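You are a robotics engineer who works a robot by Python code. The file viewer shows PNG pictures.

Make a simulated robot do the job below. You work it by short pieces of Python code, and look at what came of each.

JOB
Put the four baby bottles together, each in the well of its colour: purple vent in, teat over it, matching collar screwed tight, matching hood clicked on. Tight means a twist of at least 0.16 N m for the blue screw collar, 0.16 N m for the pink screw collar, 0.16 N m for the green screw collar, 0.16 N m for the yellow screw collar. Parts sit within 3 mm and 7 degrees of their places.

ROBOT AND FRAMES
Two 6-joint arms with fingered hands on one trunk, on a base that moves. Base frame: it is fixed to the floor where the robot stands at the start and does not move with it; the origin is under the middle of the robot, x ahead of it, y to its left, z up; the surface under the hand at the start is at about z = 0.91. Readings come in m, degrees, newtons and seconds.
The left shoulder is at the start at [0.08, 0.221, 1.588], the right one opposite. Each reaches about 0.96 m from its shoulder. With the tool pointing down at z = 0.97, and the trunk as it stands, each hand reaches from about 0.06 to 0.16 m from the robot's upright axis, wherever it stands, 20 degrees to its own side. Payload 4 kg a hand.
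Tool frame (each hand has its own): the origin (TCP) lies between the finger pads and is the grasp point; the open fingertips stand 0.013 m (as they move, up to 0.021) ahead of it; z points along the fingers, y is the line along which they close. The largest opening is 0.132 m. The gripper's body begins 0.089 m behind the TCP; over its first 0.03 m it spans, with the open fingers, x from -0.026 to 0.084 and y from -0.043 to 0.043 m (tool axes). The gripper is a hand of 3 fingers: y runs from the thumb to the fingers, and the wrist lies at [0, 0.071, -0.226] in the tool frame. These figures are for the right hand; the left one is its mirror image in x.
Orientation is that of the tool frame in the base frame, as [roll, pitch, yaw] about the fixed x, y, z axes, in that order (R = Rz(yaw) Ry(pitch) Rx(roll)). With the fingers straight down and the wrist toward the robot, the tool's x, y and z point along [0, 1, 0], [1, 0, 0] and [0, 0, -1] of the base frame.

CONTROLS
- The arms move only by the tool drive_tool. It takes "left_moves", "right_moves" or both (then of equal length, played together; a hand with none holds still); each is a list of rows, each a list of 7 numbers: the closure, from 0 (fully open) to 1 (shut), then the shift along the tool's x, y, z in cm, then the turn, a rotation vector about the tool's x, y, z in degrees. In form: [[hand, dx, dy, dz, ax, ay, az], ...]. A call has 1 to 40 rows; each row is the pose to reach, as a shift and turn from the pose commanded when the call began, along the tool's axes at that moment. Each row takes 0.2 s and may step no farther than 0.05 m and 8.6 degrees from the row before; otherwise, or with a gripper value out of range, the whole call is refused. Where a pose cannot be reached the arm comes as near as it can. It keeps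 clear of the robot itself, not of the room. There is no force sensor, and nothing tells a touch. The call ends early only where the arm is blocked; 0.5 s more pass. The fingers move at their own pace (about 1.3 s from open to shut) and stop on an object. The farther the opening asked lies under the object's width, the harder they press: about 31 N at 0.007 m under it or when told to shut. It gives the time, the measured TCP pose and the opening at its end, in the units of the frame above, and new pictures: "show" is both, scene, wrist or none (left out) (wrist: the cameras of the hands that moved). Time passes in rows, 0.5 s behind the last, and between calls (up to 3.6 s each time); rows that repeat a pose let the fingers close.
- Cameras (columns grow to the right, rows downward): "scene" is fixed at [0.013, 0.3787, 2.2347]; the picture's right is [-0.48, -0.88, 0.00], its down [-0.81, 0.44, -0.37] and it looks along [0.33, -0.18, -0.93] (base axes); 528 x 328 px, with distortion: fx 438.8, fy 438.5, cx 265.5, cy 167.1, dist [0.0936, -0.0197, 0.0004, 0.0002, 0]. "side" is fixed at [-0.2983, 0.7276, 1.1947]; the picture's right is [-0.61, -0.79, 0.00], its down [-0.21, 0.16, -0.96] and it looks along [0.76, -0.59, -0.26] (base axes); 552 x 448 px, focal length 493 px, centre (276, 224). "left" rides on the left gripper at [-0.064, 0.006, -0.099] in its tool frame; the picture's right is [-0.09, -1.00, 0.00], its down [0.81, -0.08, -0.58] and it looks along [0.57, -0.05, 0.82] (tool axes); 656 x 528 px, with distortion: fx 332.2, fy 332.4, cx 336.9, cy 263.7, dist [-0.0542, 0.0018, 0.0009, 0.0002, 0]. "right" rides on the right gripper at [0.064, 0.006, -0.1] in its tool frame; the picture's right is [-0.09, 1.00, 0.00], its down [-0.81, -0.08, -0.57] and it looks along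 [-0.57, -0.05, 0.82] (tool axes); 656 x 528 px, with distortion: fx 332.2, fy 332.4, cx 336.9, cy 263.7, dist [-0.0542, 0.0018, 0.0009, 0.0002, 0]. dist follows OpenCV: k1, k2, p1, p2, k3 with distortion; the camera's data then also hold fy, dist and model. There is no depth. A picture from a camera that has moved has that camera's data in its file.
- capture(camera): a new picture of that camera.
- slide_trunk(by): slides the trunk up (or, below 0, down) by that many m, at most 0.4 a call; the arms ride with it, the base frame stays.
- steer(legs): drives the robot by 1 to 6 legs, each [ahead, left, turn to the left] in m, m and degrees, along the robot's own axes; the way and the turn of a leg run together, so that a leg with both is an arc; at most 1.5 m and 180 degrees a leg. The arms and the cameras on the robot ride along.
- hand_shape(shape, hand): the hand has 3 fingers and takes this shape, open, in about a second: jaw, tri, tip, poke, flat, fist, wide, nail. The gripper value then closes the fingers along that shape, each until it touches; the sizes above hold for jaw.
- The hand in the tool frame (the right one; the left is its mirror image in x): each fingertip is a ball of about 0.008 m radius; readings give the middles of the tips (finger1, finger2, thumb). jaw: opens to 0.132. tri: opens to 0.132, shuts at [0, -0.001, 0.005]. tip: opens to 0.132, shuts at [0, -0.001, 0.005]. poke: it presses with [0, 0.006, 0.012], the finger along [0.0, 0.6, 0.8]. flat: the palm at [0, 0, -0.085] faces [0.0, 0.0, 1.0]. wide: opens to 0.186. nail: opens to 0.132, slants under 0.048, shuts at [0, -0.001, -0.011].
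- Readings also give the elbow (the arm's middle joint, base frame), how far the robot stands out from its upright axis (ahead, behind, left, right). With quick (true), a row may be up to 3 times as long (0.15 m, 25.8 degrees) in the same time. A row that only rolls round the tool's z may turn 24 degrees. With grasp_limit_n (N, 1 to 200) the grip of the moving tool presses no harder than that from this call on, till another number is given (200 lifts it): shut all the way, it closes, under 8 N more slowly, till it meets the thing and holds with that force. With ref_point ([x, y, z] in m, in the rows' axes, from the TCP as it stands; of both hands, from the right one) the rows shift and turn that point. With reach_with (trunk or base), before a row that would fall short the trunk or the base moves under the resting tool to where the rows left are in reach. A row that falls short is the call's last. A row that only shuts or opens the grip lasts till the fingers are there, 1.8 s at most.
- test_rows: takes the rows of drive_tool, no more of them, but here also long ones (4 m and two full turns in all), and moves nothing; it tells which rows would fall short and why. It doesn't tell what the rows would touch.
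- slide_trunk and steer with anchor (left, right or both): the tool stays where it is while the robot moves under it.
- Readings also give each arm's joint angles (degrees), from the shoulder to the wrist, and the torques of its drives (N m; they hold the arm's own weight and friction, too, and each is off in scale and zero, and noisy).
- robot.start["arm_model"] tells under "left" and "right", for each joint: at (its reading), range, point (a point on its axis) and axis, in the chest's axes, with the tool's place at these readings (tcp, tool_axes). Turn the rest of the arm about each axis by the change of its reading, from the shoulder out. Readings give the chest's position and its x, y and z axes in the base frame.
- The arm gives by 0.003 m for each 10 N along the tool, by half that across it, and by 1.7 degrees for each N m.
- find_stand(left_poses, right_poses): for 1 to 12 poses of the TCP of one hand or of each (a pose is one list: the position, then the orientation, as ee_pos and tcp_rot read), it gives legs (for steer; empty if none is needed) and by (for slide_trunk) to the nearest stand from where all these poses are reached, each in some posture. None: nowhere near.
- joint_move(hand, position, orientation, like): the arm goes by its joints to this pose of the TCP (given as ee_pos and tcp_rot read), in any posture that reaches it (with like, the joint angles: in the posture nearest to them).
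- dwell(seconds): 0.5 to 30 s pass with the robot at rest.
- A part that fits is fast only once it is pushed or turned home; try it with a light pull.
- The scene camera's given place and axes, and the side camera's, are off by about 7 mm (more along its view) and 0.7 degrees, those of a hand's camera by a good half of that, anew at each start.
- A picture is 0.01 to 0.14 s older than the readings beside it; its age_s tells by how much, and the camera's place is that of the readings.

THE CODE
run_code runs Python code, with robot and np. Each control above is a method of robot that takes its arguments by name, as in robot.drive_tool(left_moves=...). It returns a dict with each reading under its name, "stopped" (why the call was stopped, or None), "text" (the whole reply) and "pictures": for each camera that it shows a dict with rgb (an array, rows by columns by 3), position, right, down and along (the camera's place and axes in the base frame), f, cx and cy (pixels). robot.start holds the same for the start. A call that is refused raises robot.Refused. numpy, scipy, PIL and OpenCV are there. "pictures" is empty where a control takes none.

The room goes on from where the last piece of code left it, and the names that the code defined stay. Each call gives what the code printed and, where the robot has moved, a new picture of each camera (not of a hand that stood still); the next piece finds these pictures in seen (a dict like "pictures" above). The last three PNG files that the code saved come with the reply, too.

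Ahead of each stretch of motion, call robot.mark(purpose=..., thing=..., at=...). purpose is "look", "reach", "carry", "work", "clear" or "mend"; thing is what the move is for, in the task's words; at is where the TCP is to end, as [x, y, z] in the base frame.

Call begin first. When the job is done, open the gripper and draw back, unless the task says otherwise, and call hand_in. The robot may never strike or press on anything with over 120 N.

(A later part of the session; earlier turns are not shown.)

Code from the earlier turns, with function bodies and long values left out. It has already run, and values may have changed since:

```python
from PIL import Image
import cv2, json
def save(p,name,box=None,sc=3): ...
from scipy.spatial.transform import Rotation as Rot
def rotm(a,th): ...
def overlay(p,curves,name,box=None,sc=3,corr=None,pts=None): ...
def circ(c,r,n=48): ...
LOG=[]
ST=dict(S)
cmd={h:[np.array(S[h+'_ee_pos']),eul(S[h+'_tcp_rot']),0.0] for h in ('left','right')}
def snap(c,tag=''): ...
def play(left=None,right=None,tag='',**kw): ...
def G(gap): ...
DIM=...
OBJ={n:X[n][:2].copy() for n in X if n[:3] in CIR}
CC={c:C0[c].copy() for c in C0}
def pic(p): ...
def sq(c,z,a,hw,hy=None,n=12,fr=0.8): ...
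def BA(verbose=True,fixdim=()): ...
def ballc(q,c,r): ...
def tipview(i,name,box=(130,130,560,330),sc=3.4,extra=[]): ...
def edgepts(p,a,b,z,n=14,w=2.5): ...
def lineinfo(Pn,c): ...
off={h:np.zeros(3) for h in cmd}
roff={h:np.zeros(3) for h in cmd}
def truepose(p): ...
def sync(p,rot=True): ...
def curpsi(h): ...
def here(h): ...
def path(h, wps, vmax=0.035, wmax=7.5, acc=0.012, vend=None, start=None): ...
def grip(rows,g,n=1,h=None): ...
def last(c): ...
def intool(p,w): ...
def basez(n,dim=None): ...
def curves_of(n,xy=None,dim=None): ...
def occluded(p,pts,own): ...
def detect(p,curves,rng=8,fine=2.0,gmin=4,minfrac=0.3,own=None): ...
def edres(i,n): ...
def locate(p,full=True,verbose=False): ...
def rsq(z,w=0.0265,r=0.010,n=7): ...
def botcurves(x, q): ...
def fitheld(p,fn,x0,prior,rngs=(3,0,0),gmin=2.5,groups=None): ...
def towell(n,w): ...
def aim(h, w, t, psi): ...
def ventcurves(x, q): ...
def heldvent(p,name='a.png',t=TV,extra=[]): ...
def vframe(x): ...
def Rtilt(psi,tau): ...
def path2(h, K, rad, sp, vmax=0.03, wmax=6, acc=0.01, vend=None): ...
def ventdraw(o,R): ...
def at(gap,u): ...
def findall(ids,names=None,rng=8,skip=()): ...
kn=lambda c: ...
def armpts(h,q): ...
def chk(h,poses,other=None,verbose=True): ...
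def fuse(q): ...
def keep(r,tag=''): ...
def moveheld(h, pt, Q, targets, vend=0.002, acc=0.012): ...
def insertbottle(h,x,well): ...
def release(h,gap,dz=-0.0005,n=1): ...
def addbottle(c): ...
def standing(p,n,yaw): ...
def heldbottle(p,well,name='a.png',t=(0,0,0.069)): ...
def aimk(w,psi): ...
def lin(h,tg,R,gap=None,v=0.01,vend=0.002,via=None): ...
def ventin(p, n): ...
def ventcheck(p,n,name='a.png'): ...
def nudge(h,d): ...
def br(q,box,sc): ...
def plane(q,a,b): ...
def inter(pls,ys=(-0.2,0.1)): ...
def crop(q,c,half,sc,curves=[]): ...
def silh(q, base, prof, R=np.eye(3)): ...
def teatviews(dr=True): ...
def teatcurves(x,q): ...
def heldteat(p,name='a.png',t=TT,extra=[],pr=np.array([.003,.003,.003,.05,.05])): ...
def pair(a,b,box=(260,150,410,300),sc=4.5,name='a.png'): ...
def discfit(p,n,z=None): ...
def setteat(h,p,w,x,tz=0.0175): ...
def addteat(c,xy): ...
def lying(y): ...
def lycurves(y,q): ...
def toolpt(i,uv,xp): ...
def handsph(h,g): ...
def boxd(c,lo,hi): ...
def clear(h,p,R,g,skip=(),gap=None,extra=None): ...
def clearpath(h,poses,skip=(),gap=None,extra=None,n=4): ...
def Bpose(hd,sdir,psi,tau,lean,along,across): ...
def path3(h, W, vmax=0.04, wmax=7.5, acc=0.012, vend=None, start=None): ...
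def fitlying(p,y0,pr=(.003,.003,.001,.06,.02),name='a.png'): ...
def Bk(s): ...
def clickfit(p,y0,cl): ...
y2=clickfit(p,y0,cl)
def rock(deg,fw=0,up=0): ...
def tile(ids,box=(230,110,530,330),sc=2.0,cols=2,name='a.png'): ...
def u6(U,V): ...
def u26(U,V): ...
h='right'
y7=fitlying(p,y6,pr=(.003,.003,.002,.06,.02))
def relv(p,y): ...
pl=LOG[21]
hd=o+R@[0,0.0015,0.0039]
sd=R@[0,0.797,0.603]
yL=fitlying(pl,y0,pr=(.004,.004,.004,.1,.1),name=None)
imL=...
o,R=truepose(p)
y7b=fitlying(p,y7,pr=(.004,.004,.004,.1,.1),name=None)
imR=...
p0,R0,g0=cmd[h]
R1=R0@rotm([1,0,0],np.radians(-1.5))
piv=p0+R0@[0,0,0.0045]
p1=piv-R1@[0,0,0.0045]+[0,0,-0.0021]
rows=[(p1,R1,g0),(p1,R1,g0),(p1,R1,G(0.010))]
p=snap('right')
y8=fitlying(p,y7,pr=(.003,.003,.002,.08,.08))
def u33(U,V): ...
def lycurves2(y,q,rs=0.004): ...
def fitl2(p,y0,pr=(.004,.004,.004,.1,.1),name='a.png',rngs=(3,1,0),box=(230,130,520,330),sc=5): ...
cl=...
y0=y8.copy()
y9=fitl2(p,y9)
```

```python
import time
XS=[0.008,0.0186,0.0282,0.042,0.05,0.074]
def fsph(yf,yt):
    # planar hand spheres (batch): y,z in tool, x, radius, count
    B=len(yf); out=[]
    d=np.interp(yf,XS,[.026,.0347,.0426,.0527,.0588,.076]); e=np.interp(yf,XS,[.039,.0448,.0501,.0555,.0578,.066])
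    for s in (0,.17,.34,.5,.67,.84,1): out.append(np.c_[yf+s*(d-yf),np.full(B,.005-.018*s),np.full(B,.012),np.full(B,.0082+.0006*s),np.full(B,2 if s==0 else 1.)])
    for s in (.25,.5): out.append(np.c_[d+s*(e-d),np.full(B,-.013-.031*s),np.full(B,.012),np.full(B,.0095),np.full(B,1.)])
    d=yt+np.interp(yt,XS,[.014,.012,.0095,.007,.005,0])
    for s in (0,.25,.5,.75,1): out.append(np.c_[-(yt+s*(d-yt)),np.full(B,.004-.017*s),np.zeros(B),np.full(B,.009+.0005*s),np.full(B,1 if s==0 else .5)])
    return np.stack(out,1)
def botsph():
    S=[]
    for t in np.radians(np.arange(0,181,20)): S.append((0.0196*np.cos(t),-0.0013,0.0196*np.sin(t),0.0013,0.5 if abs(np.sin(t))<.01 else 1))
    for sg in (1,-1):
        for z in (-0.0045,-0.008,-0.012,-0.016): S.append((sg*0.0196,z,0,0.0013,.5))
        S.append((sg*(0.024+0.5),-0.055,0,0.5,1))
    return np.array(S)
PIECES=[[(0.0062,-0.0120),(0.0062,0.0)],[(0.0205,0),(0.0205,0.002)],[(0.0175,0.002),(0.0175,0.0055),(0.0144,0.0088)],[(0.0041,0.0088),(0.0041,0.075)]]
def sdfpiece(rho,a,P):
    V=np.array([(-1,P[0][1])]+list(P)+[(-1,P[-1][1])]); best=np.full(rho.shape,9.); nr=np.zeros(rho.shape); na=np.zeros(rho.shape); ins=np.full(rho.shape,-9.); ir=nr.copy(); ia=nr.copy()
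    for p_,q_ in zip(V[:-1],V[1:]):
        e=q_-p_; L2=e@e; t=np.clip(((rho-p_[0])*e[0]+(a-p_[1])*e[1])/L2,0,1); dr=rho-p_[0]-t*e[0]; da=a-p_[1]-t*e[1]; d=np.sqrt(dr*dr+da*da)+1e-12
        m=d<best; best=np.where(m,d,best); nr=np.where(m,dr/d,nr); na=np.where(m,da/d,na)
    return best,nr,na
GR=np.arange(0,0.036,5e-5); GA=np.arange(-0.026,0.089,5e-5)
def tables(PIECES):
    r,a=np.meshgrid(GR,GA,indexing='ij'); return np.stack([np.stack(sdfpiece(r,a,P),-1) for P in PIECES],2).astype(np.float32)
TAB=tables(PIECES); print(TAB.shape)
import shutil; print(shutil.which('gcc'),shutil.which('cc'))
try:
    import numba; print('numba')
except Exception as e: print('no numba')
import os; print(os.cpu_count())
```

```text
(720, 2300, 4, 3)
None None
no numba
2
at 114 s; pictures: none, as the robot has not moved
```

```python
BS=botsph(); BS=BS[BS[:,3]<0.1]
def simv(traj,T,st0,mu,mub,com=0.0107,dt=2e-4,k=6000.,m=0.008,bottle=True,floor=None,rec=50):
    # traj(t)->(u,z,tau,yf,yt) batch arrays; st0: (B,3) head u,z,phi; rim at z=0, axis u=0
    B=len(st0); I=m*0.021**2; ph=st0[:,2].copy(); com=np.broadcast_to(com,(B,))
    c=st0[:,:2]+com[:,None]*np.c_[np.sin(ph),-np.cos(ph)]; v=np.zeros((B,2)); w=np.zeros(B)
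    def world(t):
        u,z,ta,yf,yt=traj(t); S=fsph(yf,yt); cs,sn=np.cos(ta)[:,None],np.sin(ta)[:,None]
        W=np.stack([u[:,None]+S[...,0]*cs-S[...,1]*sn,z[:,None]-S[...,0]*sn-S[...,1]*cs,S[...,2],S[...,3],S[...,4]],-1)
        return np.concatenate([W,np.broadcast_to(BS,(B,)+BS.shape)],1) if bottle else W
    W0=world(0); nS=W0.shape[1]; nF=14; MU=np.where(np.arange(nS)[None]<nF,np.broadcast_to(mu,(B,))[:,None],np.broadcast_to(mub,(B,))[:,None]); mub=np.broadcast_to(mub,(B,))
    FT=np.zeros((B,nS,4,3)); out=[]; sub=25; N=int(T/dt/sub); cd=1.0
    for it in range(N):
        W1=world((it+1)*sub*dt); VS=(W1-W0)[...,:2]/(sub*dt)
        for j in range(sub):
            P=W0[...,:2]+VS*(j*dt); s=np.c_[np.sin(ph),-np.cos(ph)]; n=np.c_[np.cos(ph),np.sin(ph)]; r=P-c[:,None]
            a=(r*s[:,None]).sum(-1)+com[:,None]; nn=(r*n[:,None]).sum(-1); rho=np.hypot(nn,W0[...,2])+1e-9
            fi=np.clip(rho/5e-5,0,len(GR)-1.01); fj=np.clip((a-GA[0])/5e-5,0,len(GA)-1.01); ii=fi.astype(int); jj=fj.astype(int); D=TAB[ii,jj]
            pen=W0[...,3:4]-(D[...,0]+5e-5*(D[...,1]*(fi-ii)[...,None]+D[...,2]*(fj-jj)[...,None])); b,q,e=np.nonzero(pen>0)
            F=np.zeros((B,2)); Tq=np.zeros(B); FN=np.zeros_like(FT)
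            if len(b):
                d=D[b,q,e]; pe=pen[b,q,e]; cr=d[:,1]/rho[b,q]
                nv=np.c_[(cr*nn[b,q])[:,None]*n[b]+d[:,2:3]*s[b],cr*W0[b,q,2]]  # from vent to sphere
                rc=r[b,q]-nv[:,:2]*W0[b,q,3:4]; vr=np.c_[v[b]+w[b,None]*np.c_[-rc[:,1],rc[:,0]]-VS[b,q],np.zeros(len(b))]; vn=(vr*nv).sum(1); wt=W0[b,q,4]
                fn=np.maximum(wt*(k*pe+cd*vn),0); vt=vr-vn[:,None]*nv; ft=FT[b,q,e]; ft=ft-(ft*nv).sum(1)[:,None]*nv-(wt*k*dt)[:,None]*vt
                lim=MU[b,q]*fn; ft*=np.minimum(1,lim/(np.linalg.norm(ft,axis=1)+1e-12))[:,None]; FN[b,q,e]=ft
                f2_=ft-0.5*cd*wt[:,None]*vt; f2_*=np.minimum(1,lim/(np.linalg.norm(f2_,axis=1)+1e-12))[:,None]; f=(f2_-fn[:,None]*nv)[:,:2]
                F[:,0]=np.bincount(b,f[:,0],B); F[:,1]=np.bincount(b,f[:,1],B); Tq=np.bincount(b,rc[:,0]*f[:,1]-rc[:,1]*f[:,0],B)
            FT=FN; rt=s*(0.073-com)[:,None]; tp=c+rt; vt=v+w[:,None]*np.c_[-rt[:,1],rt[:,0]]
            if bottle:
                sg=np.sign(tp[:,0]); pe=np.abs(tp[:,0])+0.004-np.interp(-tp[:,1],[0.016,0.030],[0.0185,0.024]); fn=np.where((pe>0)&(pe<0.003)&(tp[:,1]<-0.016),np.maximum(2000*pe+0.5*vt[:,0]*sg,0),0)
                f=np.c_[-sg*fn,-np.clip(vt[:,1]*2,-mub*fn,mub*fn)]; F+=f; Tq=Tq+rt[:,0]*f[:,1]-rt[:,1]*f[:,0]
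            if floor is not None:
                for sg in (1,-1):
                    rt=s*(0.075-com)[:,None]+sg*0.004*n; tp=c+rt; vt=v+w[:,None]*np.c_[-rt[:,1],rt[:,0]]; fn=np.where(tp[:,1]<floor,np.maximum(2000*(floor-tp[:,1])-1.0*vt[:,1],0),0)
                    f=np.c_[-np.clip(vt[:,0]*2,-mub*fn,mub*fn),fn]; F+=f; Tq=Tq+rt[:,0]*f[:,1]-rt[:,1]*f[:,0]
            v+=dt*(F/m+[0,-9.81]); w+=dt*Tq/I; w*=1-dt*2; c+=dt*v; ph+=dt*w
        W0=W1
        if it%(rec//5)==0 or it==N-1: out.append((np.c_[c-com[:,None]*np.c_[np.sin(ph),-np.cos(ph)],ph],W1.copy()))
    return out
def drawsim(out,bs,ts,name='a.png',sc=2200,w=200,hh=260):
    rows=[]
    for b in bs:
        ims=[]
        for t in ts:
            st,W=out[min(t,len(out)-1)]; im=np.full((hh,w,3),255,np.uint8); px=lambda P:np.round(np.c_[w/2-15+np.array(P)[:,0]*sc,hh/2+10-np.array(P)[:,1]*sc]).astype(np.int32)
            u,z,ph=st[b]; s=np.array([np.sin(ph),-np.cos(ph)]); n=np.array([np.cos(ph),np.sin(ph)])
            for P in PIECES: cv2.fillPoly(im,[px([[u,z]+a*s+r*n for r,a in P]+[[u,z]+a*s-r*n for r,a in P[::-1]])],(150,60,200))
            for S in W[b][:14]: cv2.circle(im,tuple(int(x) for x in px([S[:2]])[0]),int(S[3]*sc),(60,60,60),1)
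            for sg in (1,-1): cv2.polylines(im,[px([(sg*.0196,0),(sg*.0196,-.016),(sg*.025,-.03),(sg*.025,-.07)])],False,(200,160,0),4)
            cv2.putText(im,'%d:%d'%(b,t),(2,14),0,.45,(0,0,0),1); ims.append(im)
        rows.append(np.hstack(ims))
    Image.fromarray(np.vstack(rows)).save(name)
def keytraj(K,ts):
    K=np.array(K)  # (B,nk,5)
    def f(t):
        i=int(np.clip(np.searchsorted(ts,t,'right')-1,0,len(ts)-2)); s=np.clip((t-ts[i])/(ts[i+1]-ts[i]),0,1); return (K[:,i]+s*(K[:,i+1]-K[:,i])).T
    return f
def handat(tu,tz,tau,yf,yt=None):
    t=np.radians(tau); return [tu-yf*np.cos(t)+0.005*np.sin(t),tz+yf*np.sin(t)+0.005*np.cos(t),t,yf,yf+0.001 if yt is None else yt]
def startgrip(tu,tz,tau,d):
    th=np.arcsin((0.0152+d)/np.hypot(0.0152+d,0.026)); D=np.hypot(0.0152+d,0.026)-0.0007; yf=0.0150; yt=D-yf
    ph=np.pi/2-th-np.arctan(0.001/D)-np.radians(tau); s=np.array([np.sin(ph),-np.cos(ph)]); n=np.array([np.cos(ph),np.sin(ph)])
    return handat(tu,tz,tau,yf,yt),np.r_[np.array([tu,tz])-0.0168*s-d*n,ph]
K=[];S0=[];M=[];lab=[]
for mu in (0.6,1.0):
  for d in (0.0012,0.0024):
    for nm,(tu,tz,ta),keys in [('pull',(0.0,.014,45),[(0.004,.014,45,.020),(0.016,.014,45,.026),(0.034,.014,45,.033)]),
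                               ('upright',(0.006,.012,45),[(0.006,.012,33,.024),(0.008,.012,15,.030),(0.034,.012,10,.033)]),
                               ('lean',(0.002,.012,32),[(0.003,.012,25,.024),(0.010,.012,15,.030),(0.034,.012,10,.033)]),
                               ('lean2',(0.002,.012,32),[(0.003,.012,32,.024),(0.014,.012,32,.030),(0.034,.012,32,.033)])]:
        k0,s0=startgrip(tu,tz,ta,d); K.append([k0,k0]+[handat(*a) for a in keys]+[handat(*keys[-1])]); S0.append(s0); M.append(mu); lab.append((nm,mu,d))
t0=time.time(); out=simv(keytraj(K,[0,.1,.5,1.1,1.7,2.2]),2.2,np.array(S0),np.array(M),0.4); print(time.time()-t0,len(out))
for l,s in zip(lab,out[-1][0]): print(l,np.round(s[:2]*1e3,1),round(np.degrees(s[2]),1))
drawsim(out,[12,13,14,15],[1,10,16,22,26,30,34,44])
```

```text
11.01570987701416 45
('pull', 0.6, 0.0012) [35.1 36.2] -30.1
('upright', 0.6, 0.0012) [-8.6  7.9] -9.0
('lean', 0.6, 0.0012) [-10.4   8.3] -7.6
('lean2', 0.6, 0.0012) [0.3 2. ] -0.0
('pull', 0.6, 0.0024) [31.4 35.2] -26.0
('upright', 0.6, 0.0024) [-1.5  4.1] -7.1
('lean', 0.6, 0.0024) [-11.    8.4] -7.1
('lean2', 0.6, 0.0024) [1.2 4. ] 6.1
('pull', 1.0, 0.0012) [36.9 36.7] -31.9
('upright', 1.0, 0.0012) [0.3 2. ] -0.0
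('lean', 1.0, 0.0012) [-0.7  2. ] 0.0
('lean2', 1.0, 0.0012) [-0.4  2. ] 0.0
('pull', 1.0, 0.0024) [35.7 36.4] -30.7
('upright', 1.0, 0.0024) [-9.  8.] -8.7
('lean', 1.0, 0.0024) [-0.1  2. ] 0.0
('lean2', 1.0, 0.0024) [1.6 4.1] 8.0
at 114 s; pictures: a.png
```

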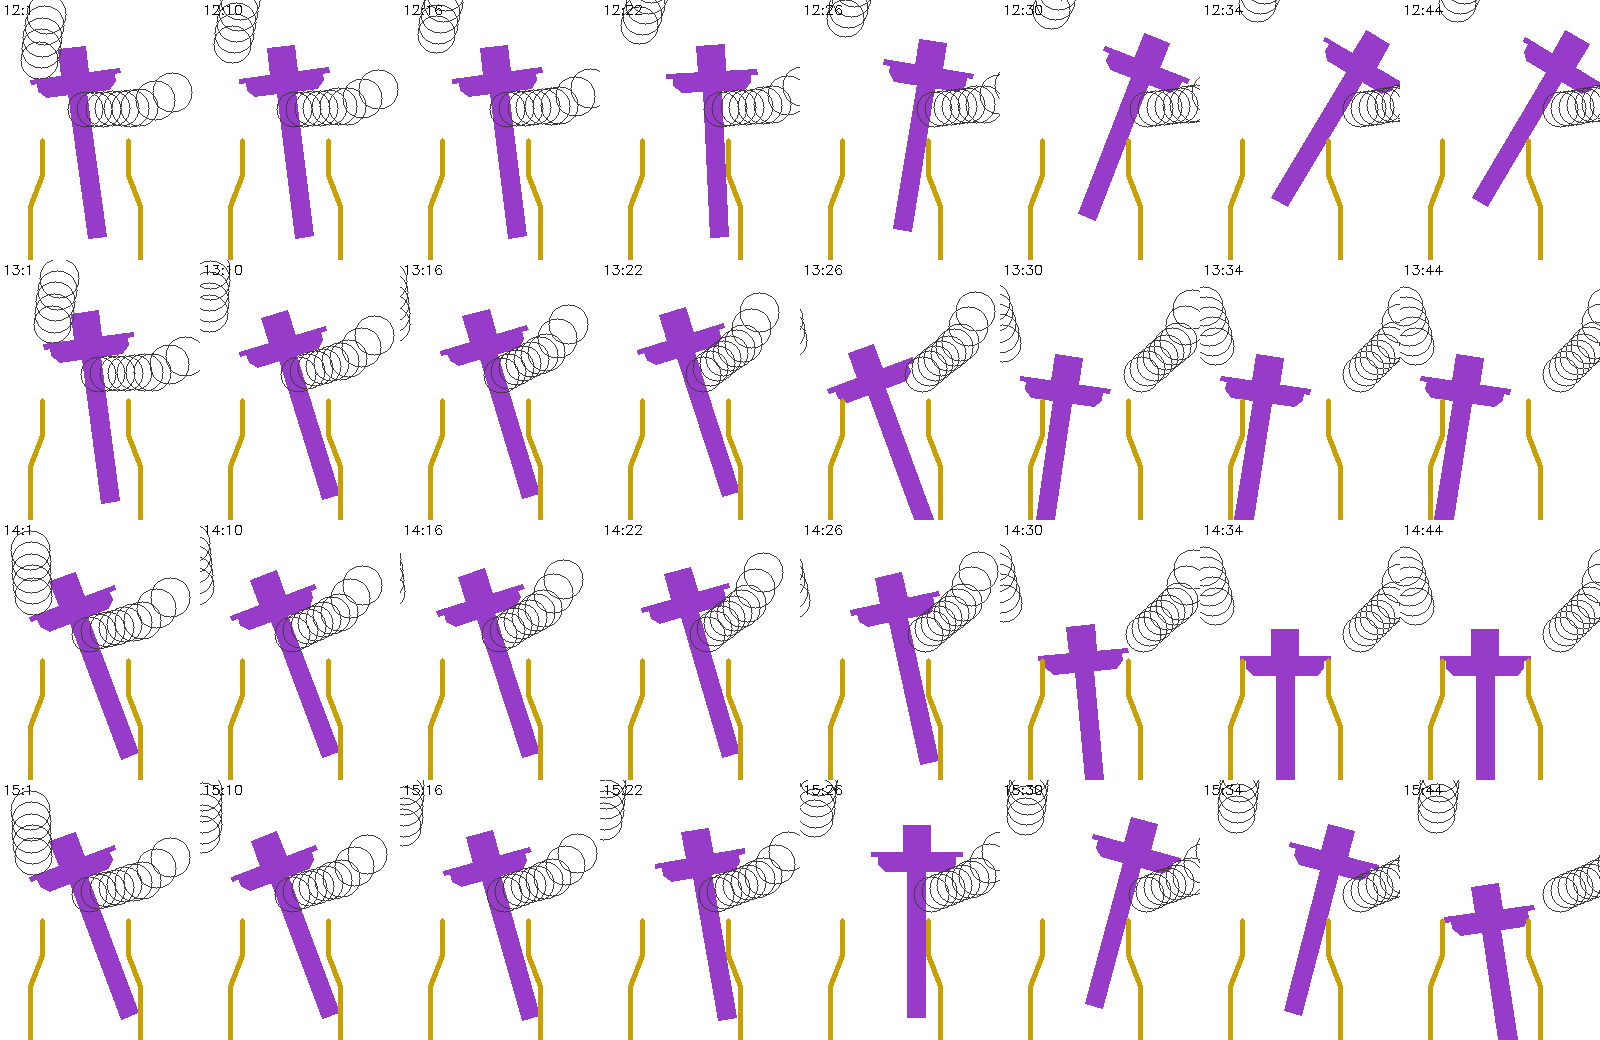

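```python
rng=np.random.default_rng(0)
strat={}
for t2 in (22,15,8):
    for tu2 in (0.012,0.017):
        strat[(t2,tu2)]=((0.003,.012,36),[(0.003+0.35*(tu2-0.003),.012,36+0.4*(t2-36),.024),(tu2,.012,t2,.030),(0.036,.012,t2-4,.033)])
def runs(strat,n=16,ts=[0,.1,.5,1.1,1.7,2.1],seed=0):
    rng=np.random.default_rng(seed); K=[];S0=[];M=[];MB=[];CM=[]
    var=[(rng.uniform(.6,1.2),rng.uniform(.25,.7),rng.uniform(.0012,.003),rng.normal(0,.001),rng.normal(0,.001),rng.uniform(.007,.013)) for _ in range(n)]
    for nm,(s,keys) in strat.items():
        for mu,mb,d,du,dz,cm in var:
            k0,s0=startgrip(s[0]+du,s[1]+dz,s[2],d); ks=[handat(a[0]+du,a[1]+dz,a[2],a[3]) for a in keys]; K.append([k0,k0]+ks+ks[-1:]); S0.append(s0); M.append(mu); MB.append(mb); CM.append(cm)
    t0=time.time(); out=simv(keytraj(K,ts),ts[-1],np.array(S0),np.array(M),np.array(MB),np.array(CM)); E=out[-1][0].reshape(len(strat),n,3)
    for nm,e in zip(strat,E):
        seat=(e[:,1]<0.0028)&(e[:,1]>0); cock=(e[:,1]<0.006)&(e[:,1]>0)&~seat; per=(e[:,1]>=0.006)&(e[:,1]<0.02)
        print(nm,'seated',seat.sum(),'cocked',cock.sum(),'perched',per.sum(),np.round(e[per,0]*1e3),'bad',n-seat.sum()-cock.sum()-per.sum())
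    print(time.time()-t0); return out
out=runs(strat)
```

```text
(22, 0.012) seated 14 cocked 2 perched 0 [] bad 0
(22, 0.017) seated 14 cocked 2 perched 0 [] bad 0
(15, 0.012) seated 11 cocked 2 perched 3 [ -8. -14. -12.] bad 0
(15, 0.017) seated 12 cocked 2 perched 2 [-11.  -8.] bad 0
(8, 0.012) seated 10 cocked 3 perched 3 [-14. -12. -13.] bad 0
(8, 0.017) seated 11 cocked 3 perched 2 [-13.  -8.] bad 0
31.23129653930664
at 114 s; pictures: none, as the robot has not moved
```

```python
strat={}
for t2,t3 in ((26,22),(22,22),(26,14)):
    for tu2 in (0.017,):
        strat[(t2,t3,tu2)]=((0.003,.012,36),[(0.003+0.35*(tu2-0.003),.012,36+0.4*(t2-36),.024),(tu2,.012,t2,.030),(0.036,.012,t3,.033)])
strat['low']=((0.003,.0105,36),[(0.008,.0105,30,.024),(0.017,.0105,23,.030),(0.036,.0105,19,.033)])
strat['high']=((0.003,.014,36),[(0.008,.014,30,.024),(0.017,.014,23,.030),(0.036,.014,19,.033)])
out=runs(strat,n=24,seed=1)
drawsim(out,[24,25,26,27],[1,10,16,22,25,28,31,42])
```

```text
(26, 22, 0.017) seated 20 cocked 3 perched 1 [-9.] bad 0
(22, 22, 0.017) seated 19 cocked 4 perched 1 [-9.] bad 0
(26, 14, 0.017) seated 20 cocked 4 perched 0 [] bad 0
low seated 19 cocked 4 perched 1 [-9.] bad 0
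high seated 19 cocked 1 perched 4 [-7. -9. -8. -7.] bad 0
34.30151653289795
at 114 s; pictures: a.png
```

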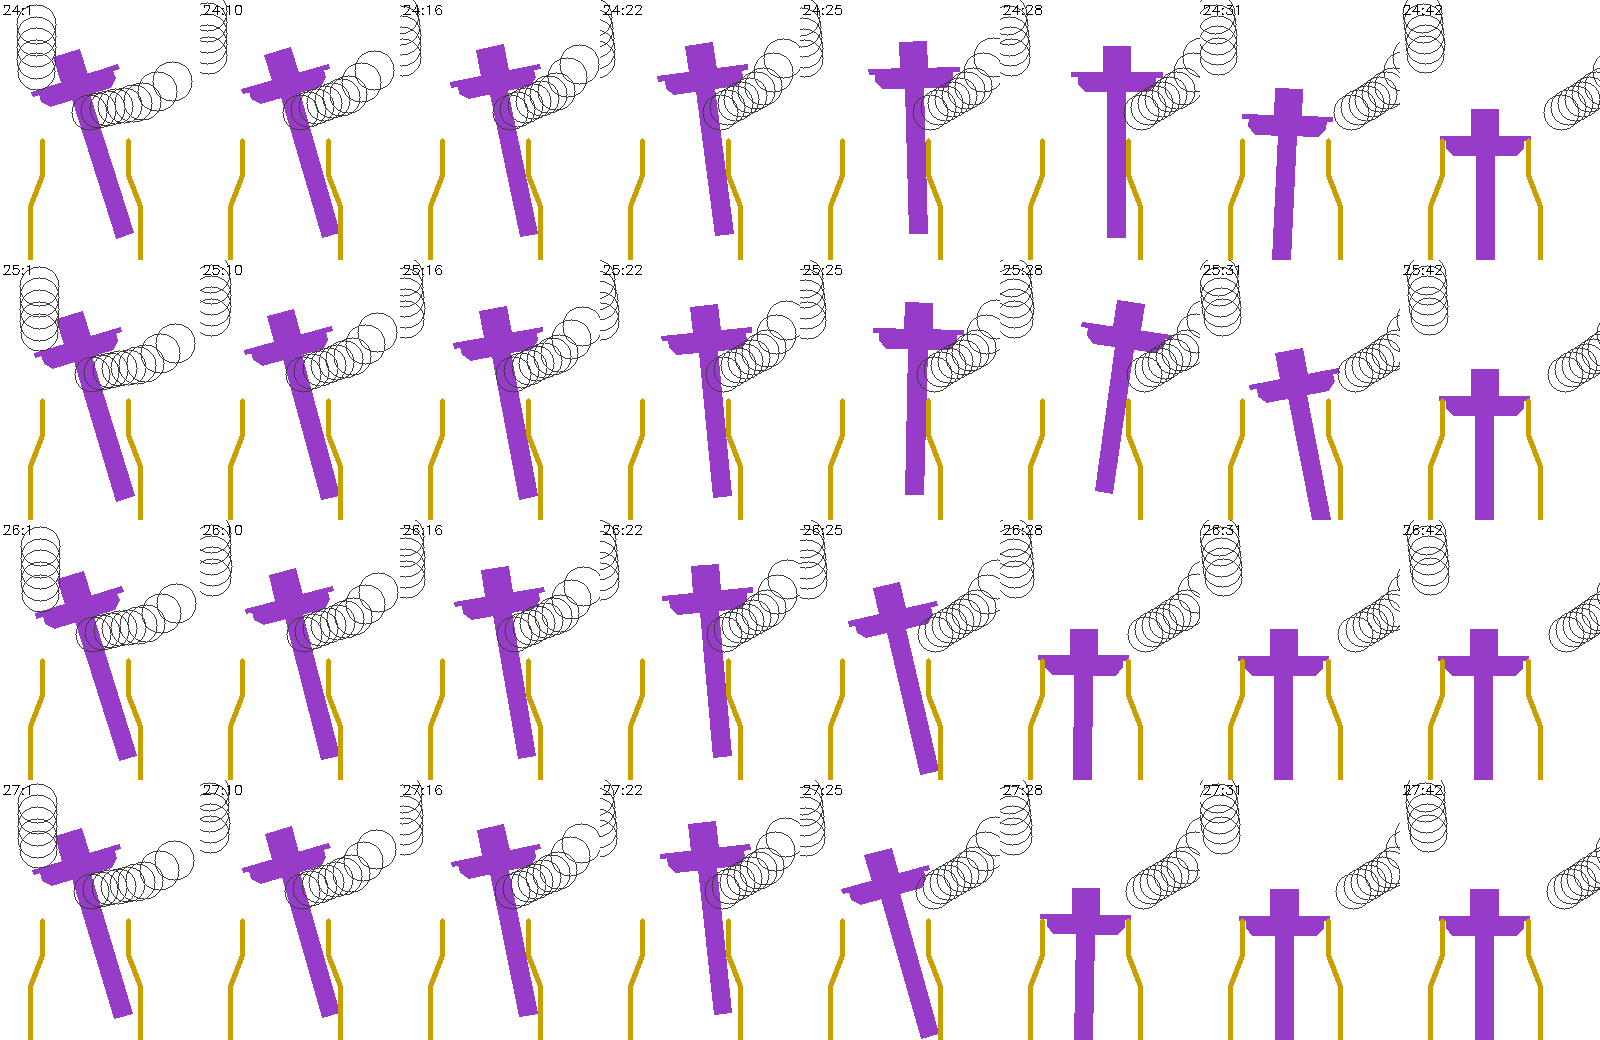

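```python
h='right'
o,R=truepose(p); HT=intool(p,y9[:3]); STM=R.T@lying(y9)[0]; print(HT,STM)
ventS=np.array([np.r_[HT+STM*a,0.0045] for a in np.linspace(0.012,0.073,10)]+[np.r_[HT+STM*0.003,0.0205]])
MZ=basez('bot@y')+DIM['bh']; print('mouth',MZ,OBJ['bot@y'])
def ypose(psi,tu,tz,tau,yf,c=None):
    c=OBJ['bot@y'] if c is None else c
    u=np.array([np.cos(np.radians(psi)),np.sin(np.radians(psi)),0]); R=Rtilt(psi,tau)
    return np.r_[c,MZ]+u*tu+[0,0,tz]-R@[0,yf,0.005],R
for PS in (160,168,176):
    pf,Rf=ypose(PS,0.003,0.0115,36,0.015); ph=pf-Rf@STM*0.060
    W=[(o+[0,0,0.03],R,None,0.02,0.012),(np.array([0.535,-0.035,0.975]),Rtilt(140,0),None,0.06,0.035),(ph+[0.012,0,0.012],Rtilt(PS,32),None,0.012,0.035),(ph,Rf,None,0,0.02)]
    rows=path3(h,W); print(PS,ph); chk(h,rows); clearpath(h,rows[2:],extra=ventS,gap=0.014)
    ins=[(pf-off[h],Rf,1)]+[(a-off[h],b,1) for a,b in (ypose(PS,0.017,0.0115,26,0.03),ypose(PS,0.036,0.0115,14,0.033))]
    chk(h,rows+ins)
```

```text
[ 0.0002  0.0008 -0.0032] [-0.0271  0.8038  0.5943]
mouth 0.9230940112246353 [ 0.4422 -0.0344]
160 [ 0.4644 -0.0442  1.0047]
right 15 rows; joint margin 29 at 5 arm gap 0.165 q end [ -49.   -9.    0.  108.  -72.  -72. -104.]
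clear mm [('bot@y', 9.9), ('mat', 13.9), ('wells', 20.7), ('obs@g', 32.6)]
right 18 rows; joint margin 29 at 5 arm gap 0.159 q end [ -43.   -7.    0.  106.  -49.  -74. -114.]
168 [ 0.4656 -0.041   1.0047]
right 16 rows; joint margin 29 at 5 arm gap 0.183 q end [ -47.  -12.    0.  111.  -69.  -63. -107.]
clear mm [('bot@y', 9.9), ('mat', 13.8), ('wells', 20.6), ('obs@g', 32.4)]
right 19 rows; joint margin 29 at 5 arm gap 0.179 q end [ -42.   -9.    0.  108.  -45.  -67. -121.]
176 [ 0.4663 -0.0377  1.0047]
right 17 rows; joint margin 29 at 5 arm gap 0.204 q end [ -44.  -15.    0.  113.  -65.  -53. -112.]
clear mm [('bot@y', 9.9), ('mat', 13.8), ('wells', 20.5), ('obs@g', 32.3)]
right 20 rows; joint margin 29 at 5 arm gap 0.202 q end [ -39.  -11.    0.  110.  -40.  -61. -129.]
at 114 s; pictures: none, as the robot has not moved
```

```python
robot.mark(purpose='carry',thing='purple vent',at=[float(v) for v in ph])
r=play(right=rows,tag='v3overy',show='both')
print(ST['right_fingertips'])
p=LOG[-1] if LOG[-1]['cam']=='right' else last('right'); locate(p,False)
o,R=truepose(p); sd=R@STM; y0=np.r_[o+R@HT,np.arctan2(sd[1],sd[0]),-np.arcsin(sd[2]),y2[5:]]
y10=fitl2(p,y0,pr=(.003,.003,.003,.25,.08),box=(230,100,600,330),sc=4); relv(p,y10)
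```

```text
right pos [ 0.4657 -0.039   1.0036] psi 176.26 err mm [-3.6 -2.7  1.1] deg [0.18 0.08 0.36] gap 0.0146 q [-44.6, -16.4, 0.0, 114.3, -65.4, -52.7, -111.4] tq [0.1, 5.83, 1.61, 7.39, -0.63, 0.39, -0.01]
[[0.0128, 0.0148, 0.0054], [-0.0122, 0.0132, 0.005], [-0.0005, -0.0152, 0.0038]]
pic 84 PC [ 0.9  0.3 -0.8] [0.07 0.21 0.09] used ['bot@y', 'col_b', 'col_g', 'hood_y', 'teatA', 'vent2'] dropped []
right true [ 0.4663 -0.0387  1.0031] off mm [-3.1 -2.4  0.7] rot [0.25 0.22 0.38]
fit rms px [(0, 21, 0.21), (1, 5, 0.27), (3, 4, 0.34), (4, 5, 0.2)]
head [ 0.4633 -0.039   1.006 ] heading, drop [170.7269  70.3395] in tool [ 0.0005  0.0007 -0.0041] [-0.0291  0.82    0.5716] angle 55.1
f1 along 0.0166 up -0.0009 side 0.0127 z over mat 0.1812
f2 along 0.0158 up 0.0009 side -0.0122 z over mat 0.1826
th along -0.0085 up -0.0154 side -0.0027 z over mat 0.2000
at 119 s; pictures: scene, right, side, a.png
```

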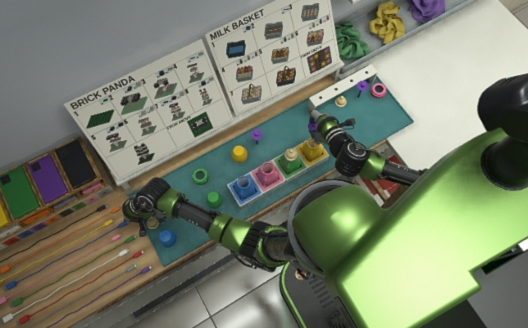

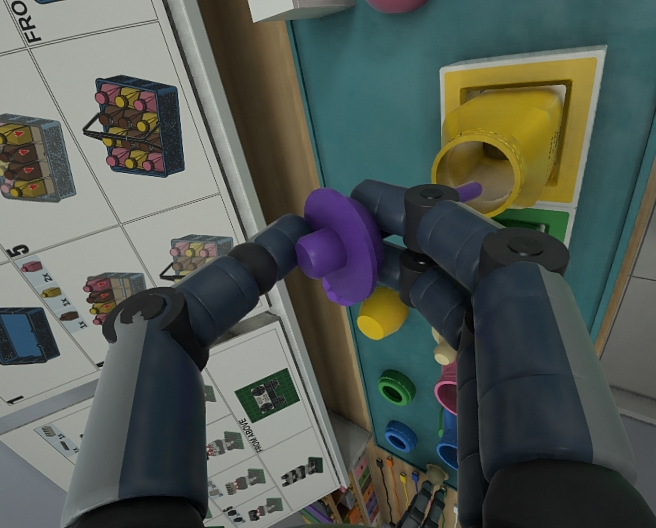

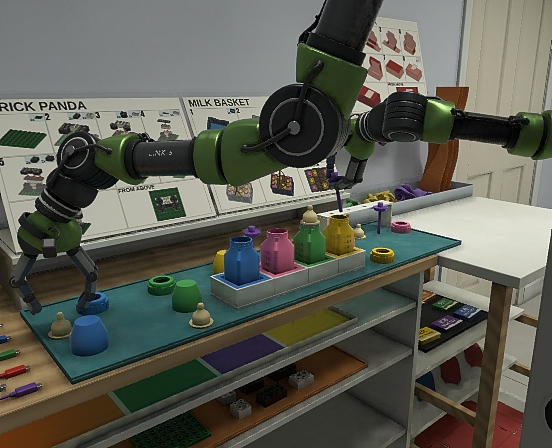

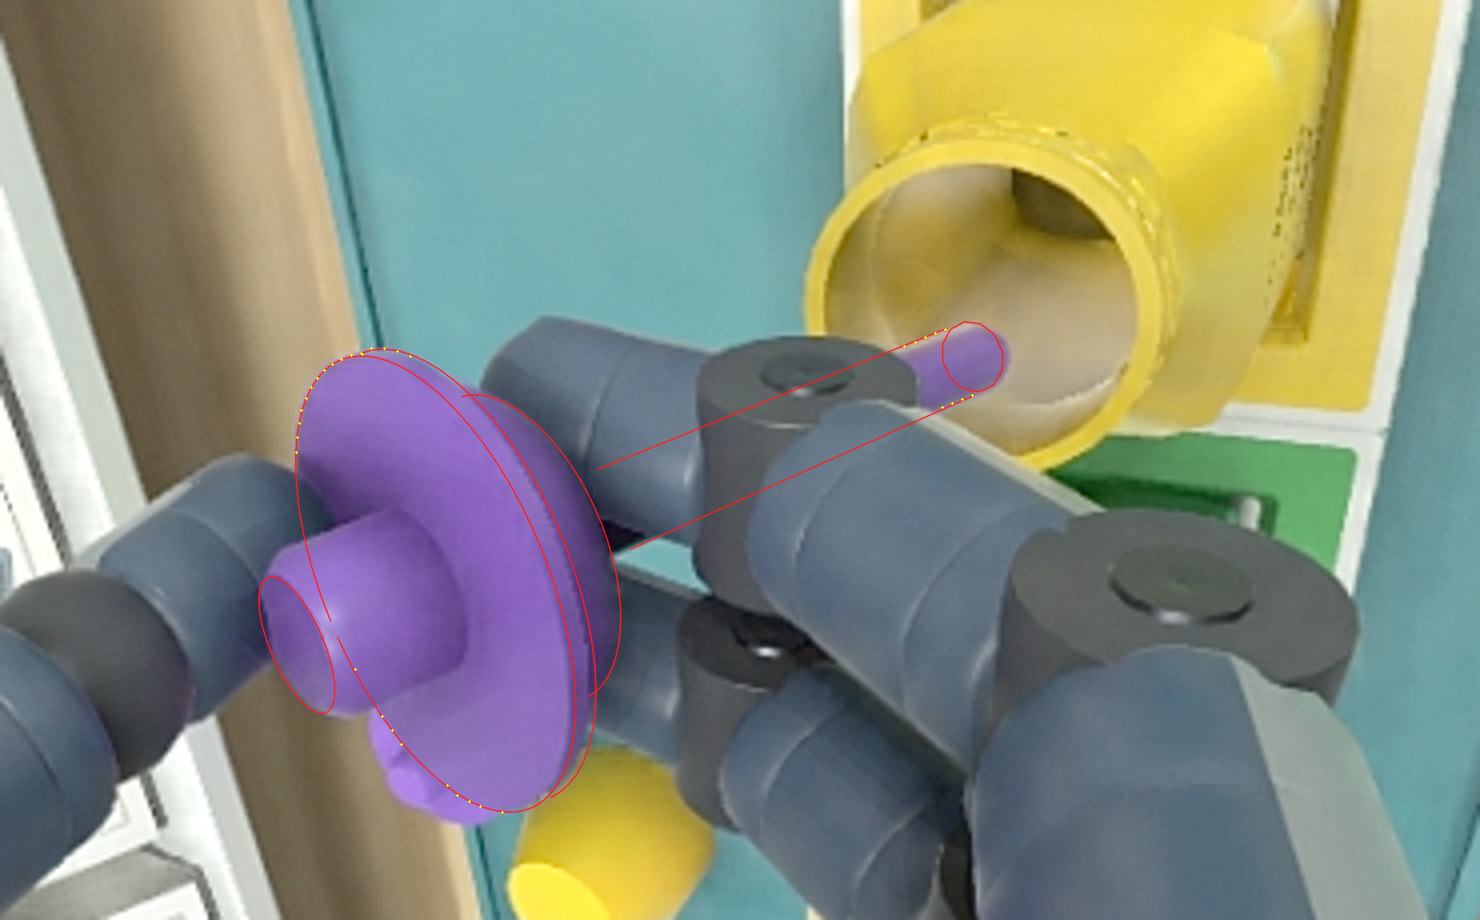

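```python
PS=176
pf,Rf=ypose(PS,0.003,0.0120,37,0.014)
rows=lin(h,pf,Rf,None,v=0.014)
print(pf,len(rows)); chk(h,rows)
robot.mark(purpose='carry',thing='purple vent',at=[float(v) for v in pf])
r=play(right=rows,tag='v3iny',show='wrist')
print(ST['right_fingertips'])
p=snap('right'); locate(p,False)
o,R=truepose(p); print('tips rel mouth',[np.round(o+R@t-np.r_[OBJ['bot@y'],MZ],4) for t in p['right_tips']])
sd=R@STM; y0=np.r_[o+R@HT,np.arctan2(sd[1],sd[0]),-np.arcsin(sd[2]),y2[5:]]
q=pic(p); overlay(q,lycurves2(y0,q)+curves_of('bot@y'),'a.png',(230,100,600,330),4);
```

```text
[ 0.4473 -0.0348  0.9475] 5
right 5 rows; joint margin 35 at 0 arm gap 0.2 q end [-48. -16.   0. 104. -76. -53. -97.]
right pos [ 0.4473 -0.0348  0.9488] psi 175.85 err mm [-3.1 -2.4  1.9] deg [ 0.03 -0.06  0.08] gap 0.0146 q [-49.2, -17.2, 0.0, 105.0, -76.1, -53.8, -96.7] tq [-0.8, 4.5, 1.41, 7.62, -0.64, 0.42, 0.16]
[[0.0128, 0.0148, 0.0054], [-0.0122, 0.0132, 0.005], [-0.0005, -0.0152, 0.0038]]
pic 86 PC [-0.5  1.2  0.3] [ 0.   -0.03  0.12] used ['bot@p', 'col_b', 'col_g', 'hood_y', 'teat@g', 'vent2'] dropped ['bot@b', 'bot@y', 'teatA']
right true [ 0.4471 -0.0336  0.9492] off mm [-3.3 -1.3  2.4] rot [-0.01 -0.1   0.22]
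tips rel mouth [array([-0.0045, -0.0114,  0.0129]), array([-0.0016,  0.0134,  0.0141]), array([0.0193, 0.0003, 0.0323])]
at 120 s; pictures: scene, right, side, a.png
```

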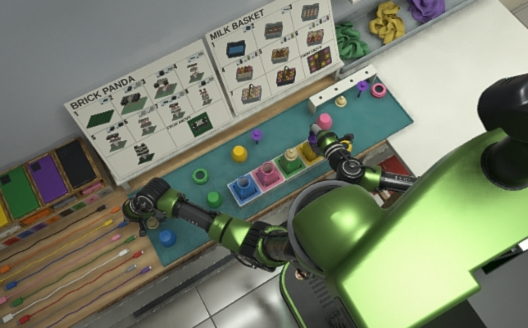

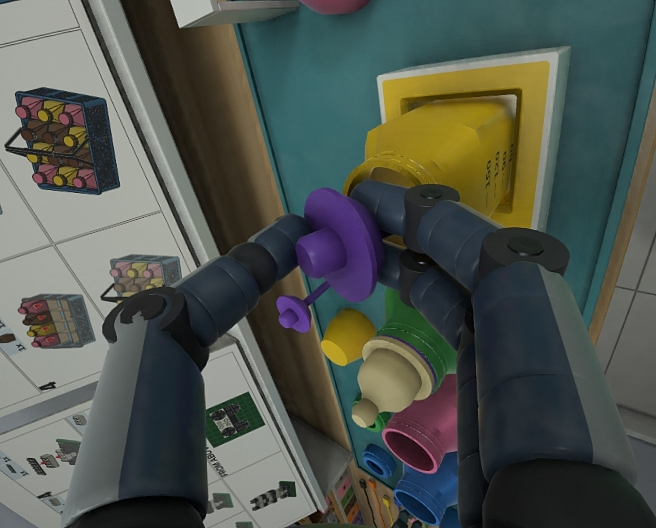

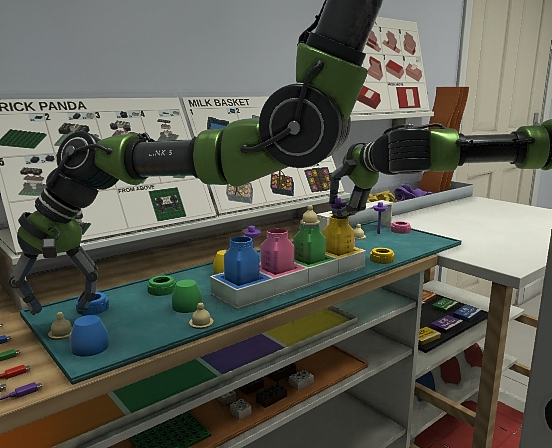

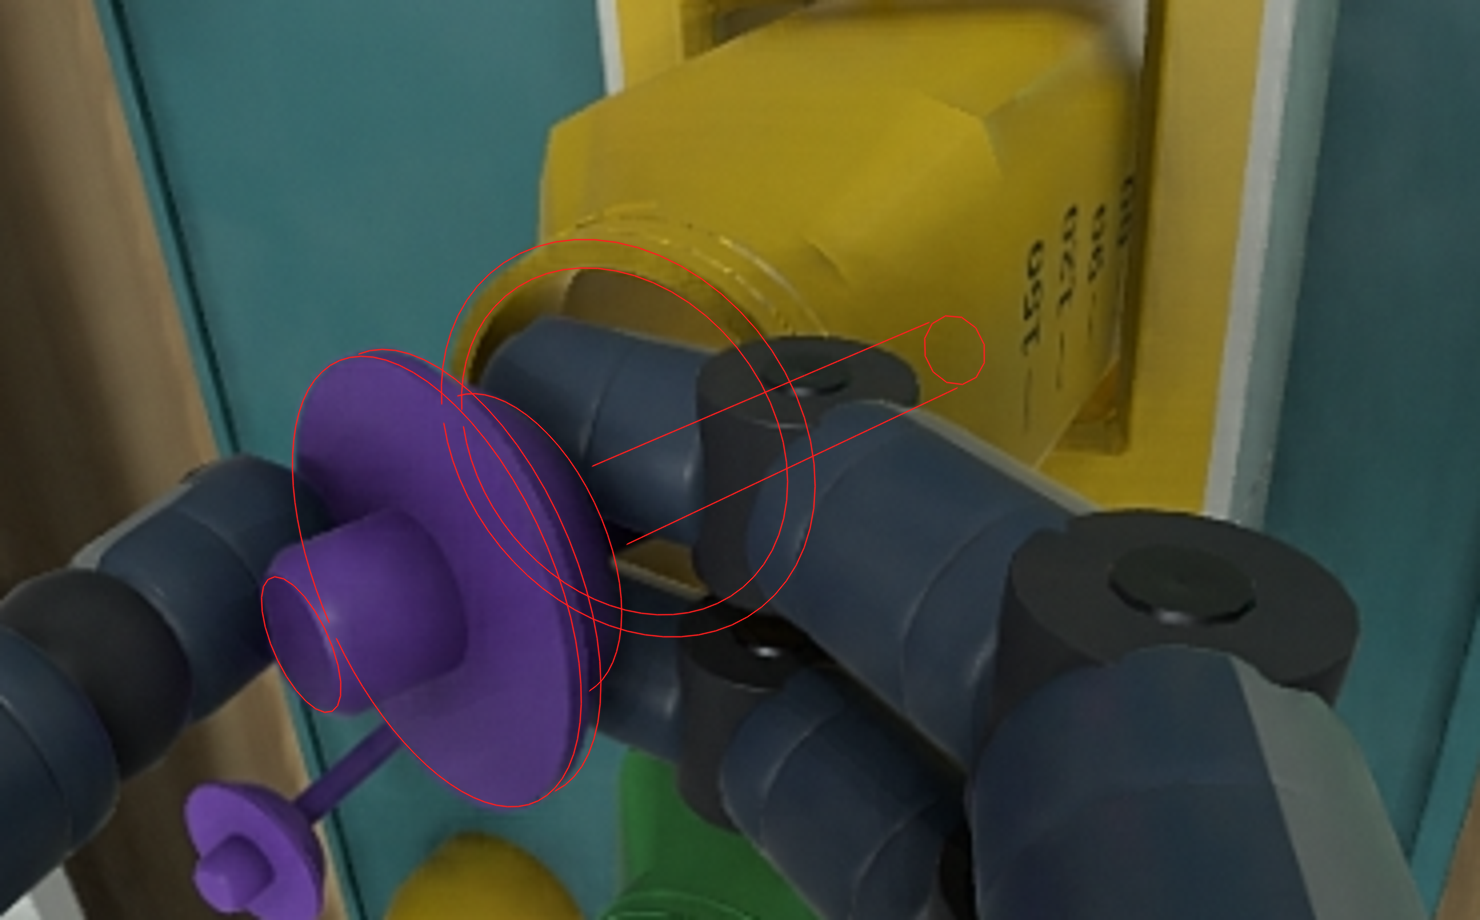

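```python
keys=[(0.003,.0130,37,.014),(0.0085,.0120,33,.024),(0.0175,.0118,27,.030),(0.037,.0118,15,.035)]
rows=[]
for a,b in zip(keys[:-1],keys[1:]):
    for s in (1/3,2/3,1):
        k=np.array(a)+s*(np.array(b)-np.array(a)); pp,RR=ypose(PS,*k); rows.append((pp-off[h],Rot.from_rotvec(-roff[h]).as_matrix()@RR,G(2*(k[3]-0.008))))
chk(h,rows); clearpath(h,rows)
robot.mark(purpose='clear',thing='purple vent',at=[float(v) for v in rows[-1][0]+off[h]])
r=play(right=rows,tag='v3rel',show='wrist')
p=snap('right'); save(p,'a.png',(200,100,600,340),3.3)
```

```text
right 9 rows; joint margin 37 at 8 arm gap 0.202 q end [ -40.  -11.    0.  110.  -41.  -60. -128.]
clear mm [('bot@y', 4.1), ('teat@g', 46.4), ('obs@g', 49.0), ('wells', 79.5)]
right pos [ 0.4377 -0.0353  0.9474] psi 175.83 err mm [-3.3 -2.5  1. ] deg [-0.1   0.    0.02] gap 0.0536 q [-40.3, -12.3, 0.0, 111.2, -41.2, -60.7, -127.4] tq [-1.1, 6.14, 1.24, 7.29, -0.41, 0.47, 0.09]
at 123 s; pictures: scene, right, side, a.png
```

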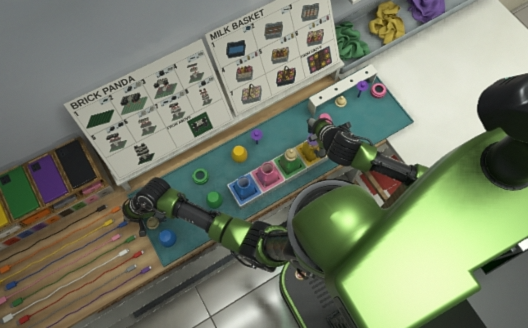

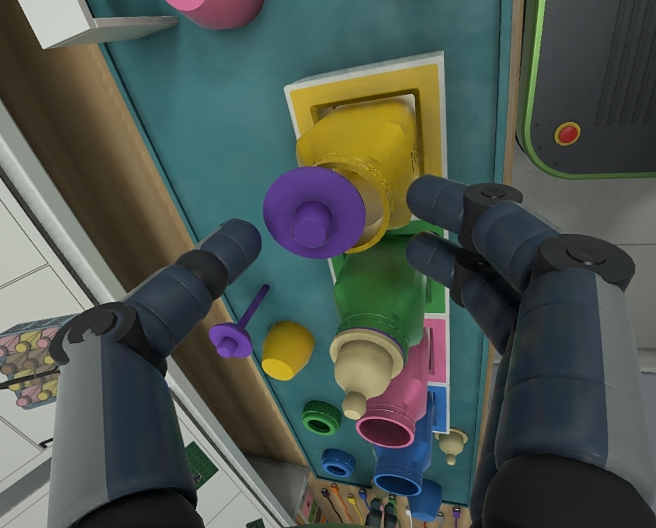

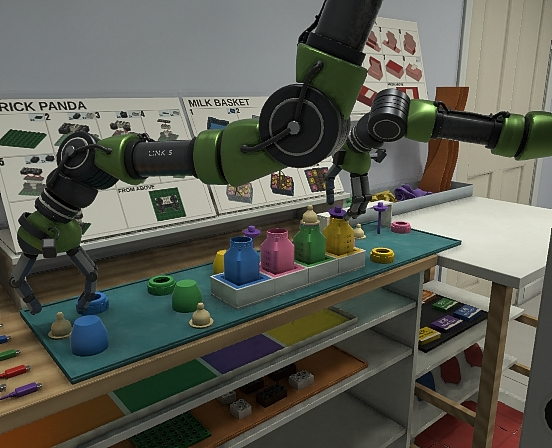

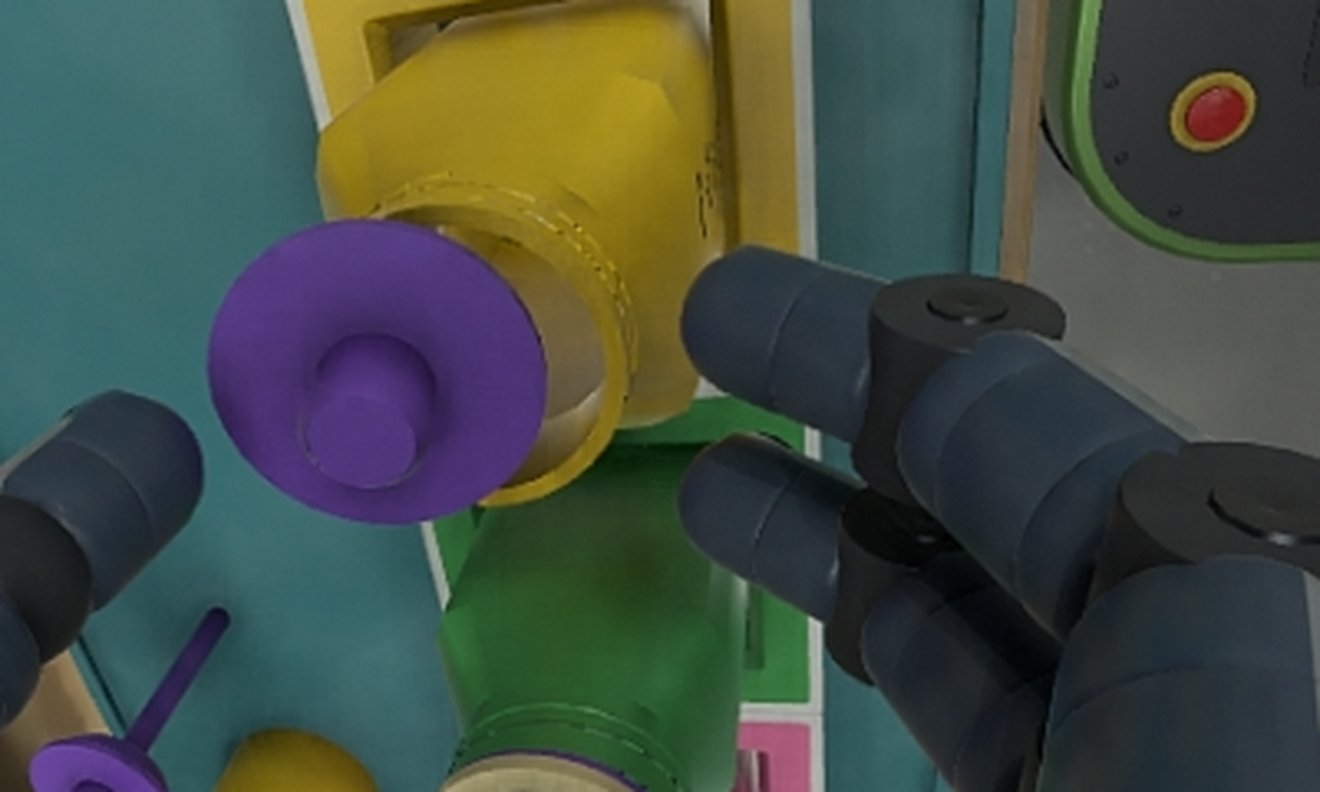

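```python
locate(p,False)
x0=np.r_[OBJ['bot@y']+[0.010,0],MZ+0.008,0,np.radians(-7)]
x,cs,E=fitheld(p,lambda x,q:ventcurves(x,q)[:2],x0,np.array([.004,.004,.002,.1,.1]),rngs=(9,3,0),groups=[[0],[1]],gmin=2)
print('disc rel mouth',np.round(1e3*(x[:3]-np.r_[OBJ['bot@y'],MZ]),1),'tilt',np.degrees(x[3:]),'in tool',intool(p,x[:3])); xv=x.copy()
o,R=truepose(p); print('tips rel mouth',[np.round(o+R@t-np.r_[OBJ['bot@y'],MZ],4) for t in p['right_tips']])
overlay(pic(p),cs+curves_of('bot@y'),'a.png',(230,120,440,290),6,None,E)
s_=snap('side'); im=crop(s_,np.r_[OBJ['bot@y'],MZ][None],30,12); Image.fromarray(im).save('b.png')
```

```text
pic 88 PC [0.1 0.3 0. ] [ 0.07 -0.02  0.21] used ['bot@p', 'bot@y', 'col_b', 'col_g', 'hood_b', 'hood_y', 'teatB', 'vent2'] dropped ['bot@b', 'teat@g', 'teatA']
right true [ 0.4378 -0.0344  0.9477] off mm [-3.2 -1.6  1.3] rot [-0.06 -0.04  0.21]
fit rms px [(0, 40, 0.18), (1, 20, 0.27)]
disc rel mouth [ 7.7 -1.8  9. ] tilt [-3.831  -9.2704] in tool [ 0.001  -0.0077  0.0182]
tips rel mouth [array([-0.0364, -0.0098,  0.0107]), array([-0.0359,  0.0147,  0.0109]), array([ 0.0316, -0.0028,  0.0302])]
at 123 s; pictures: a.png, b.png
```

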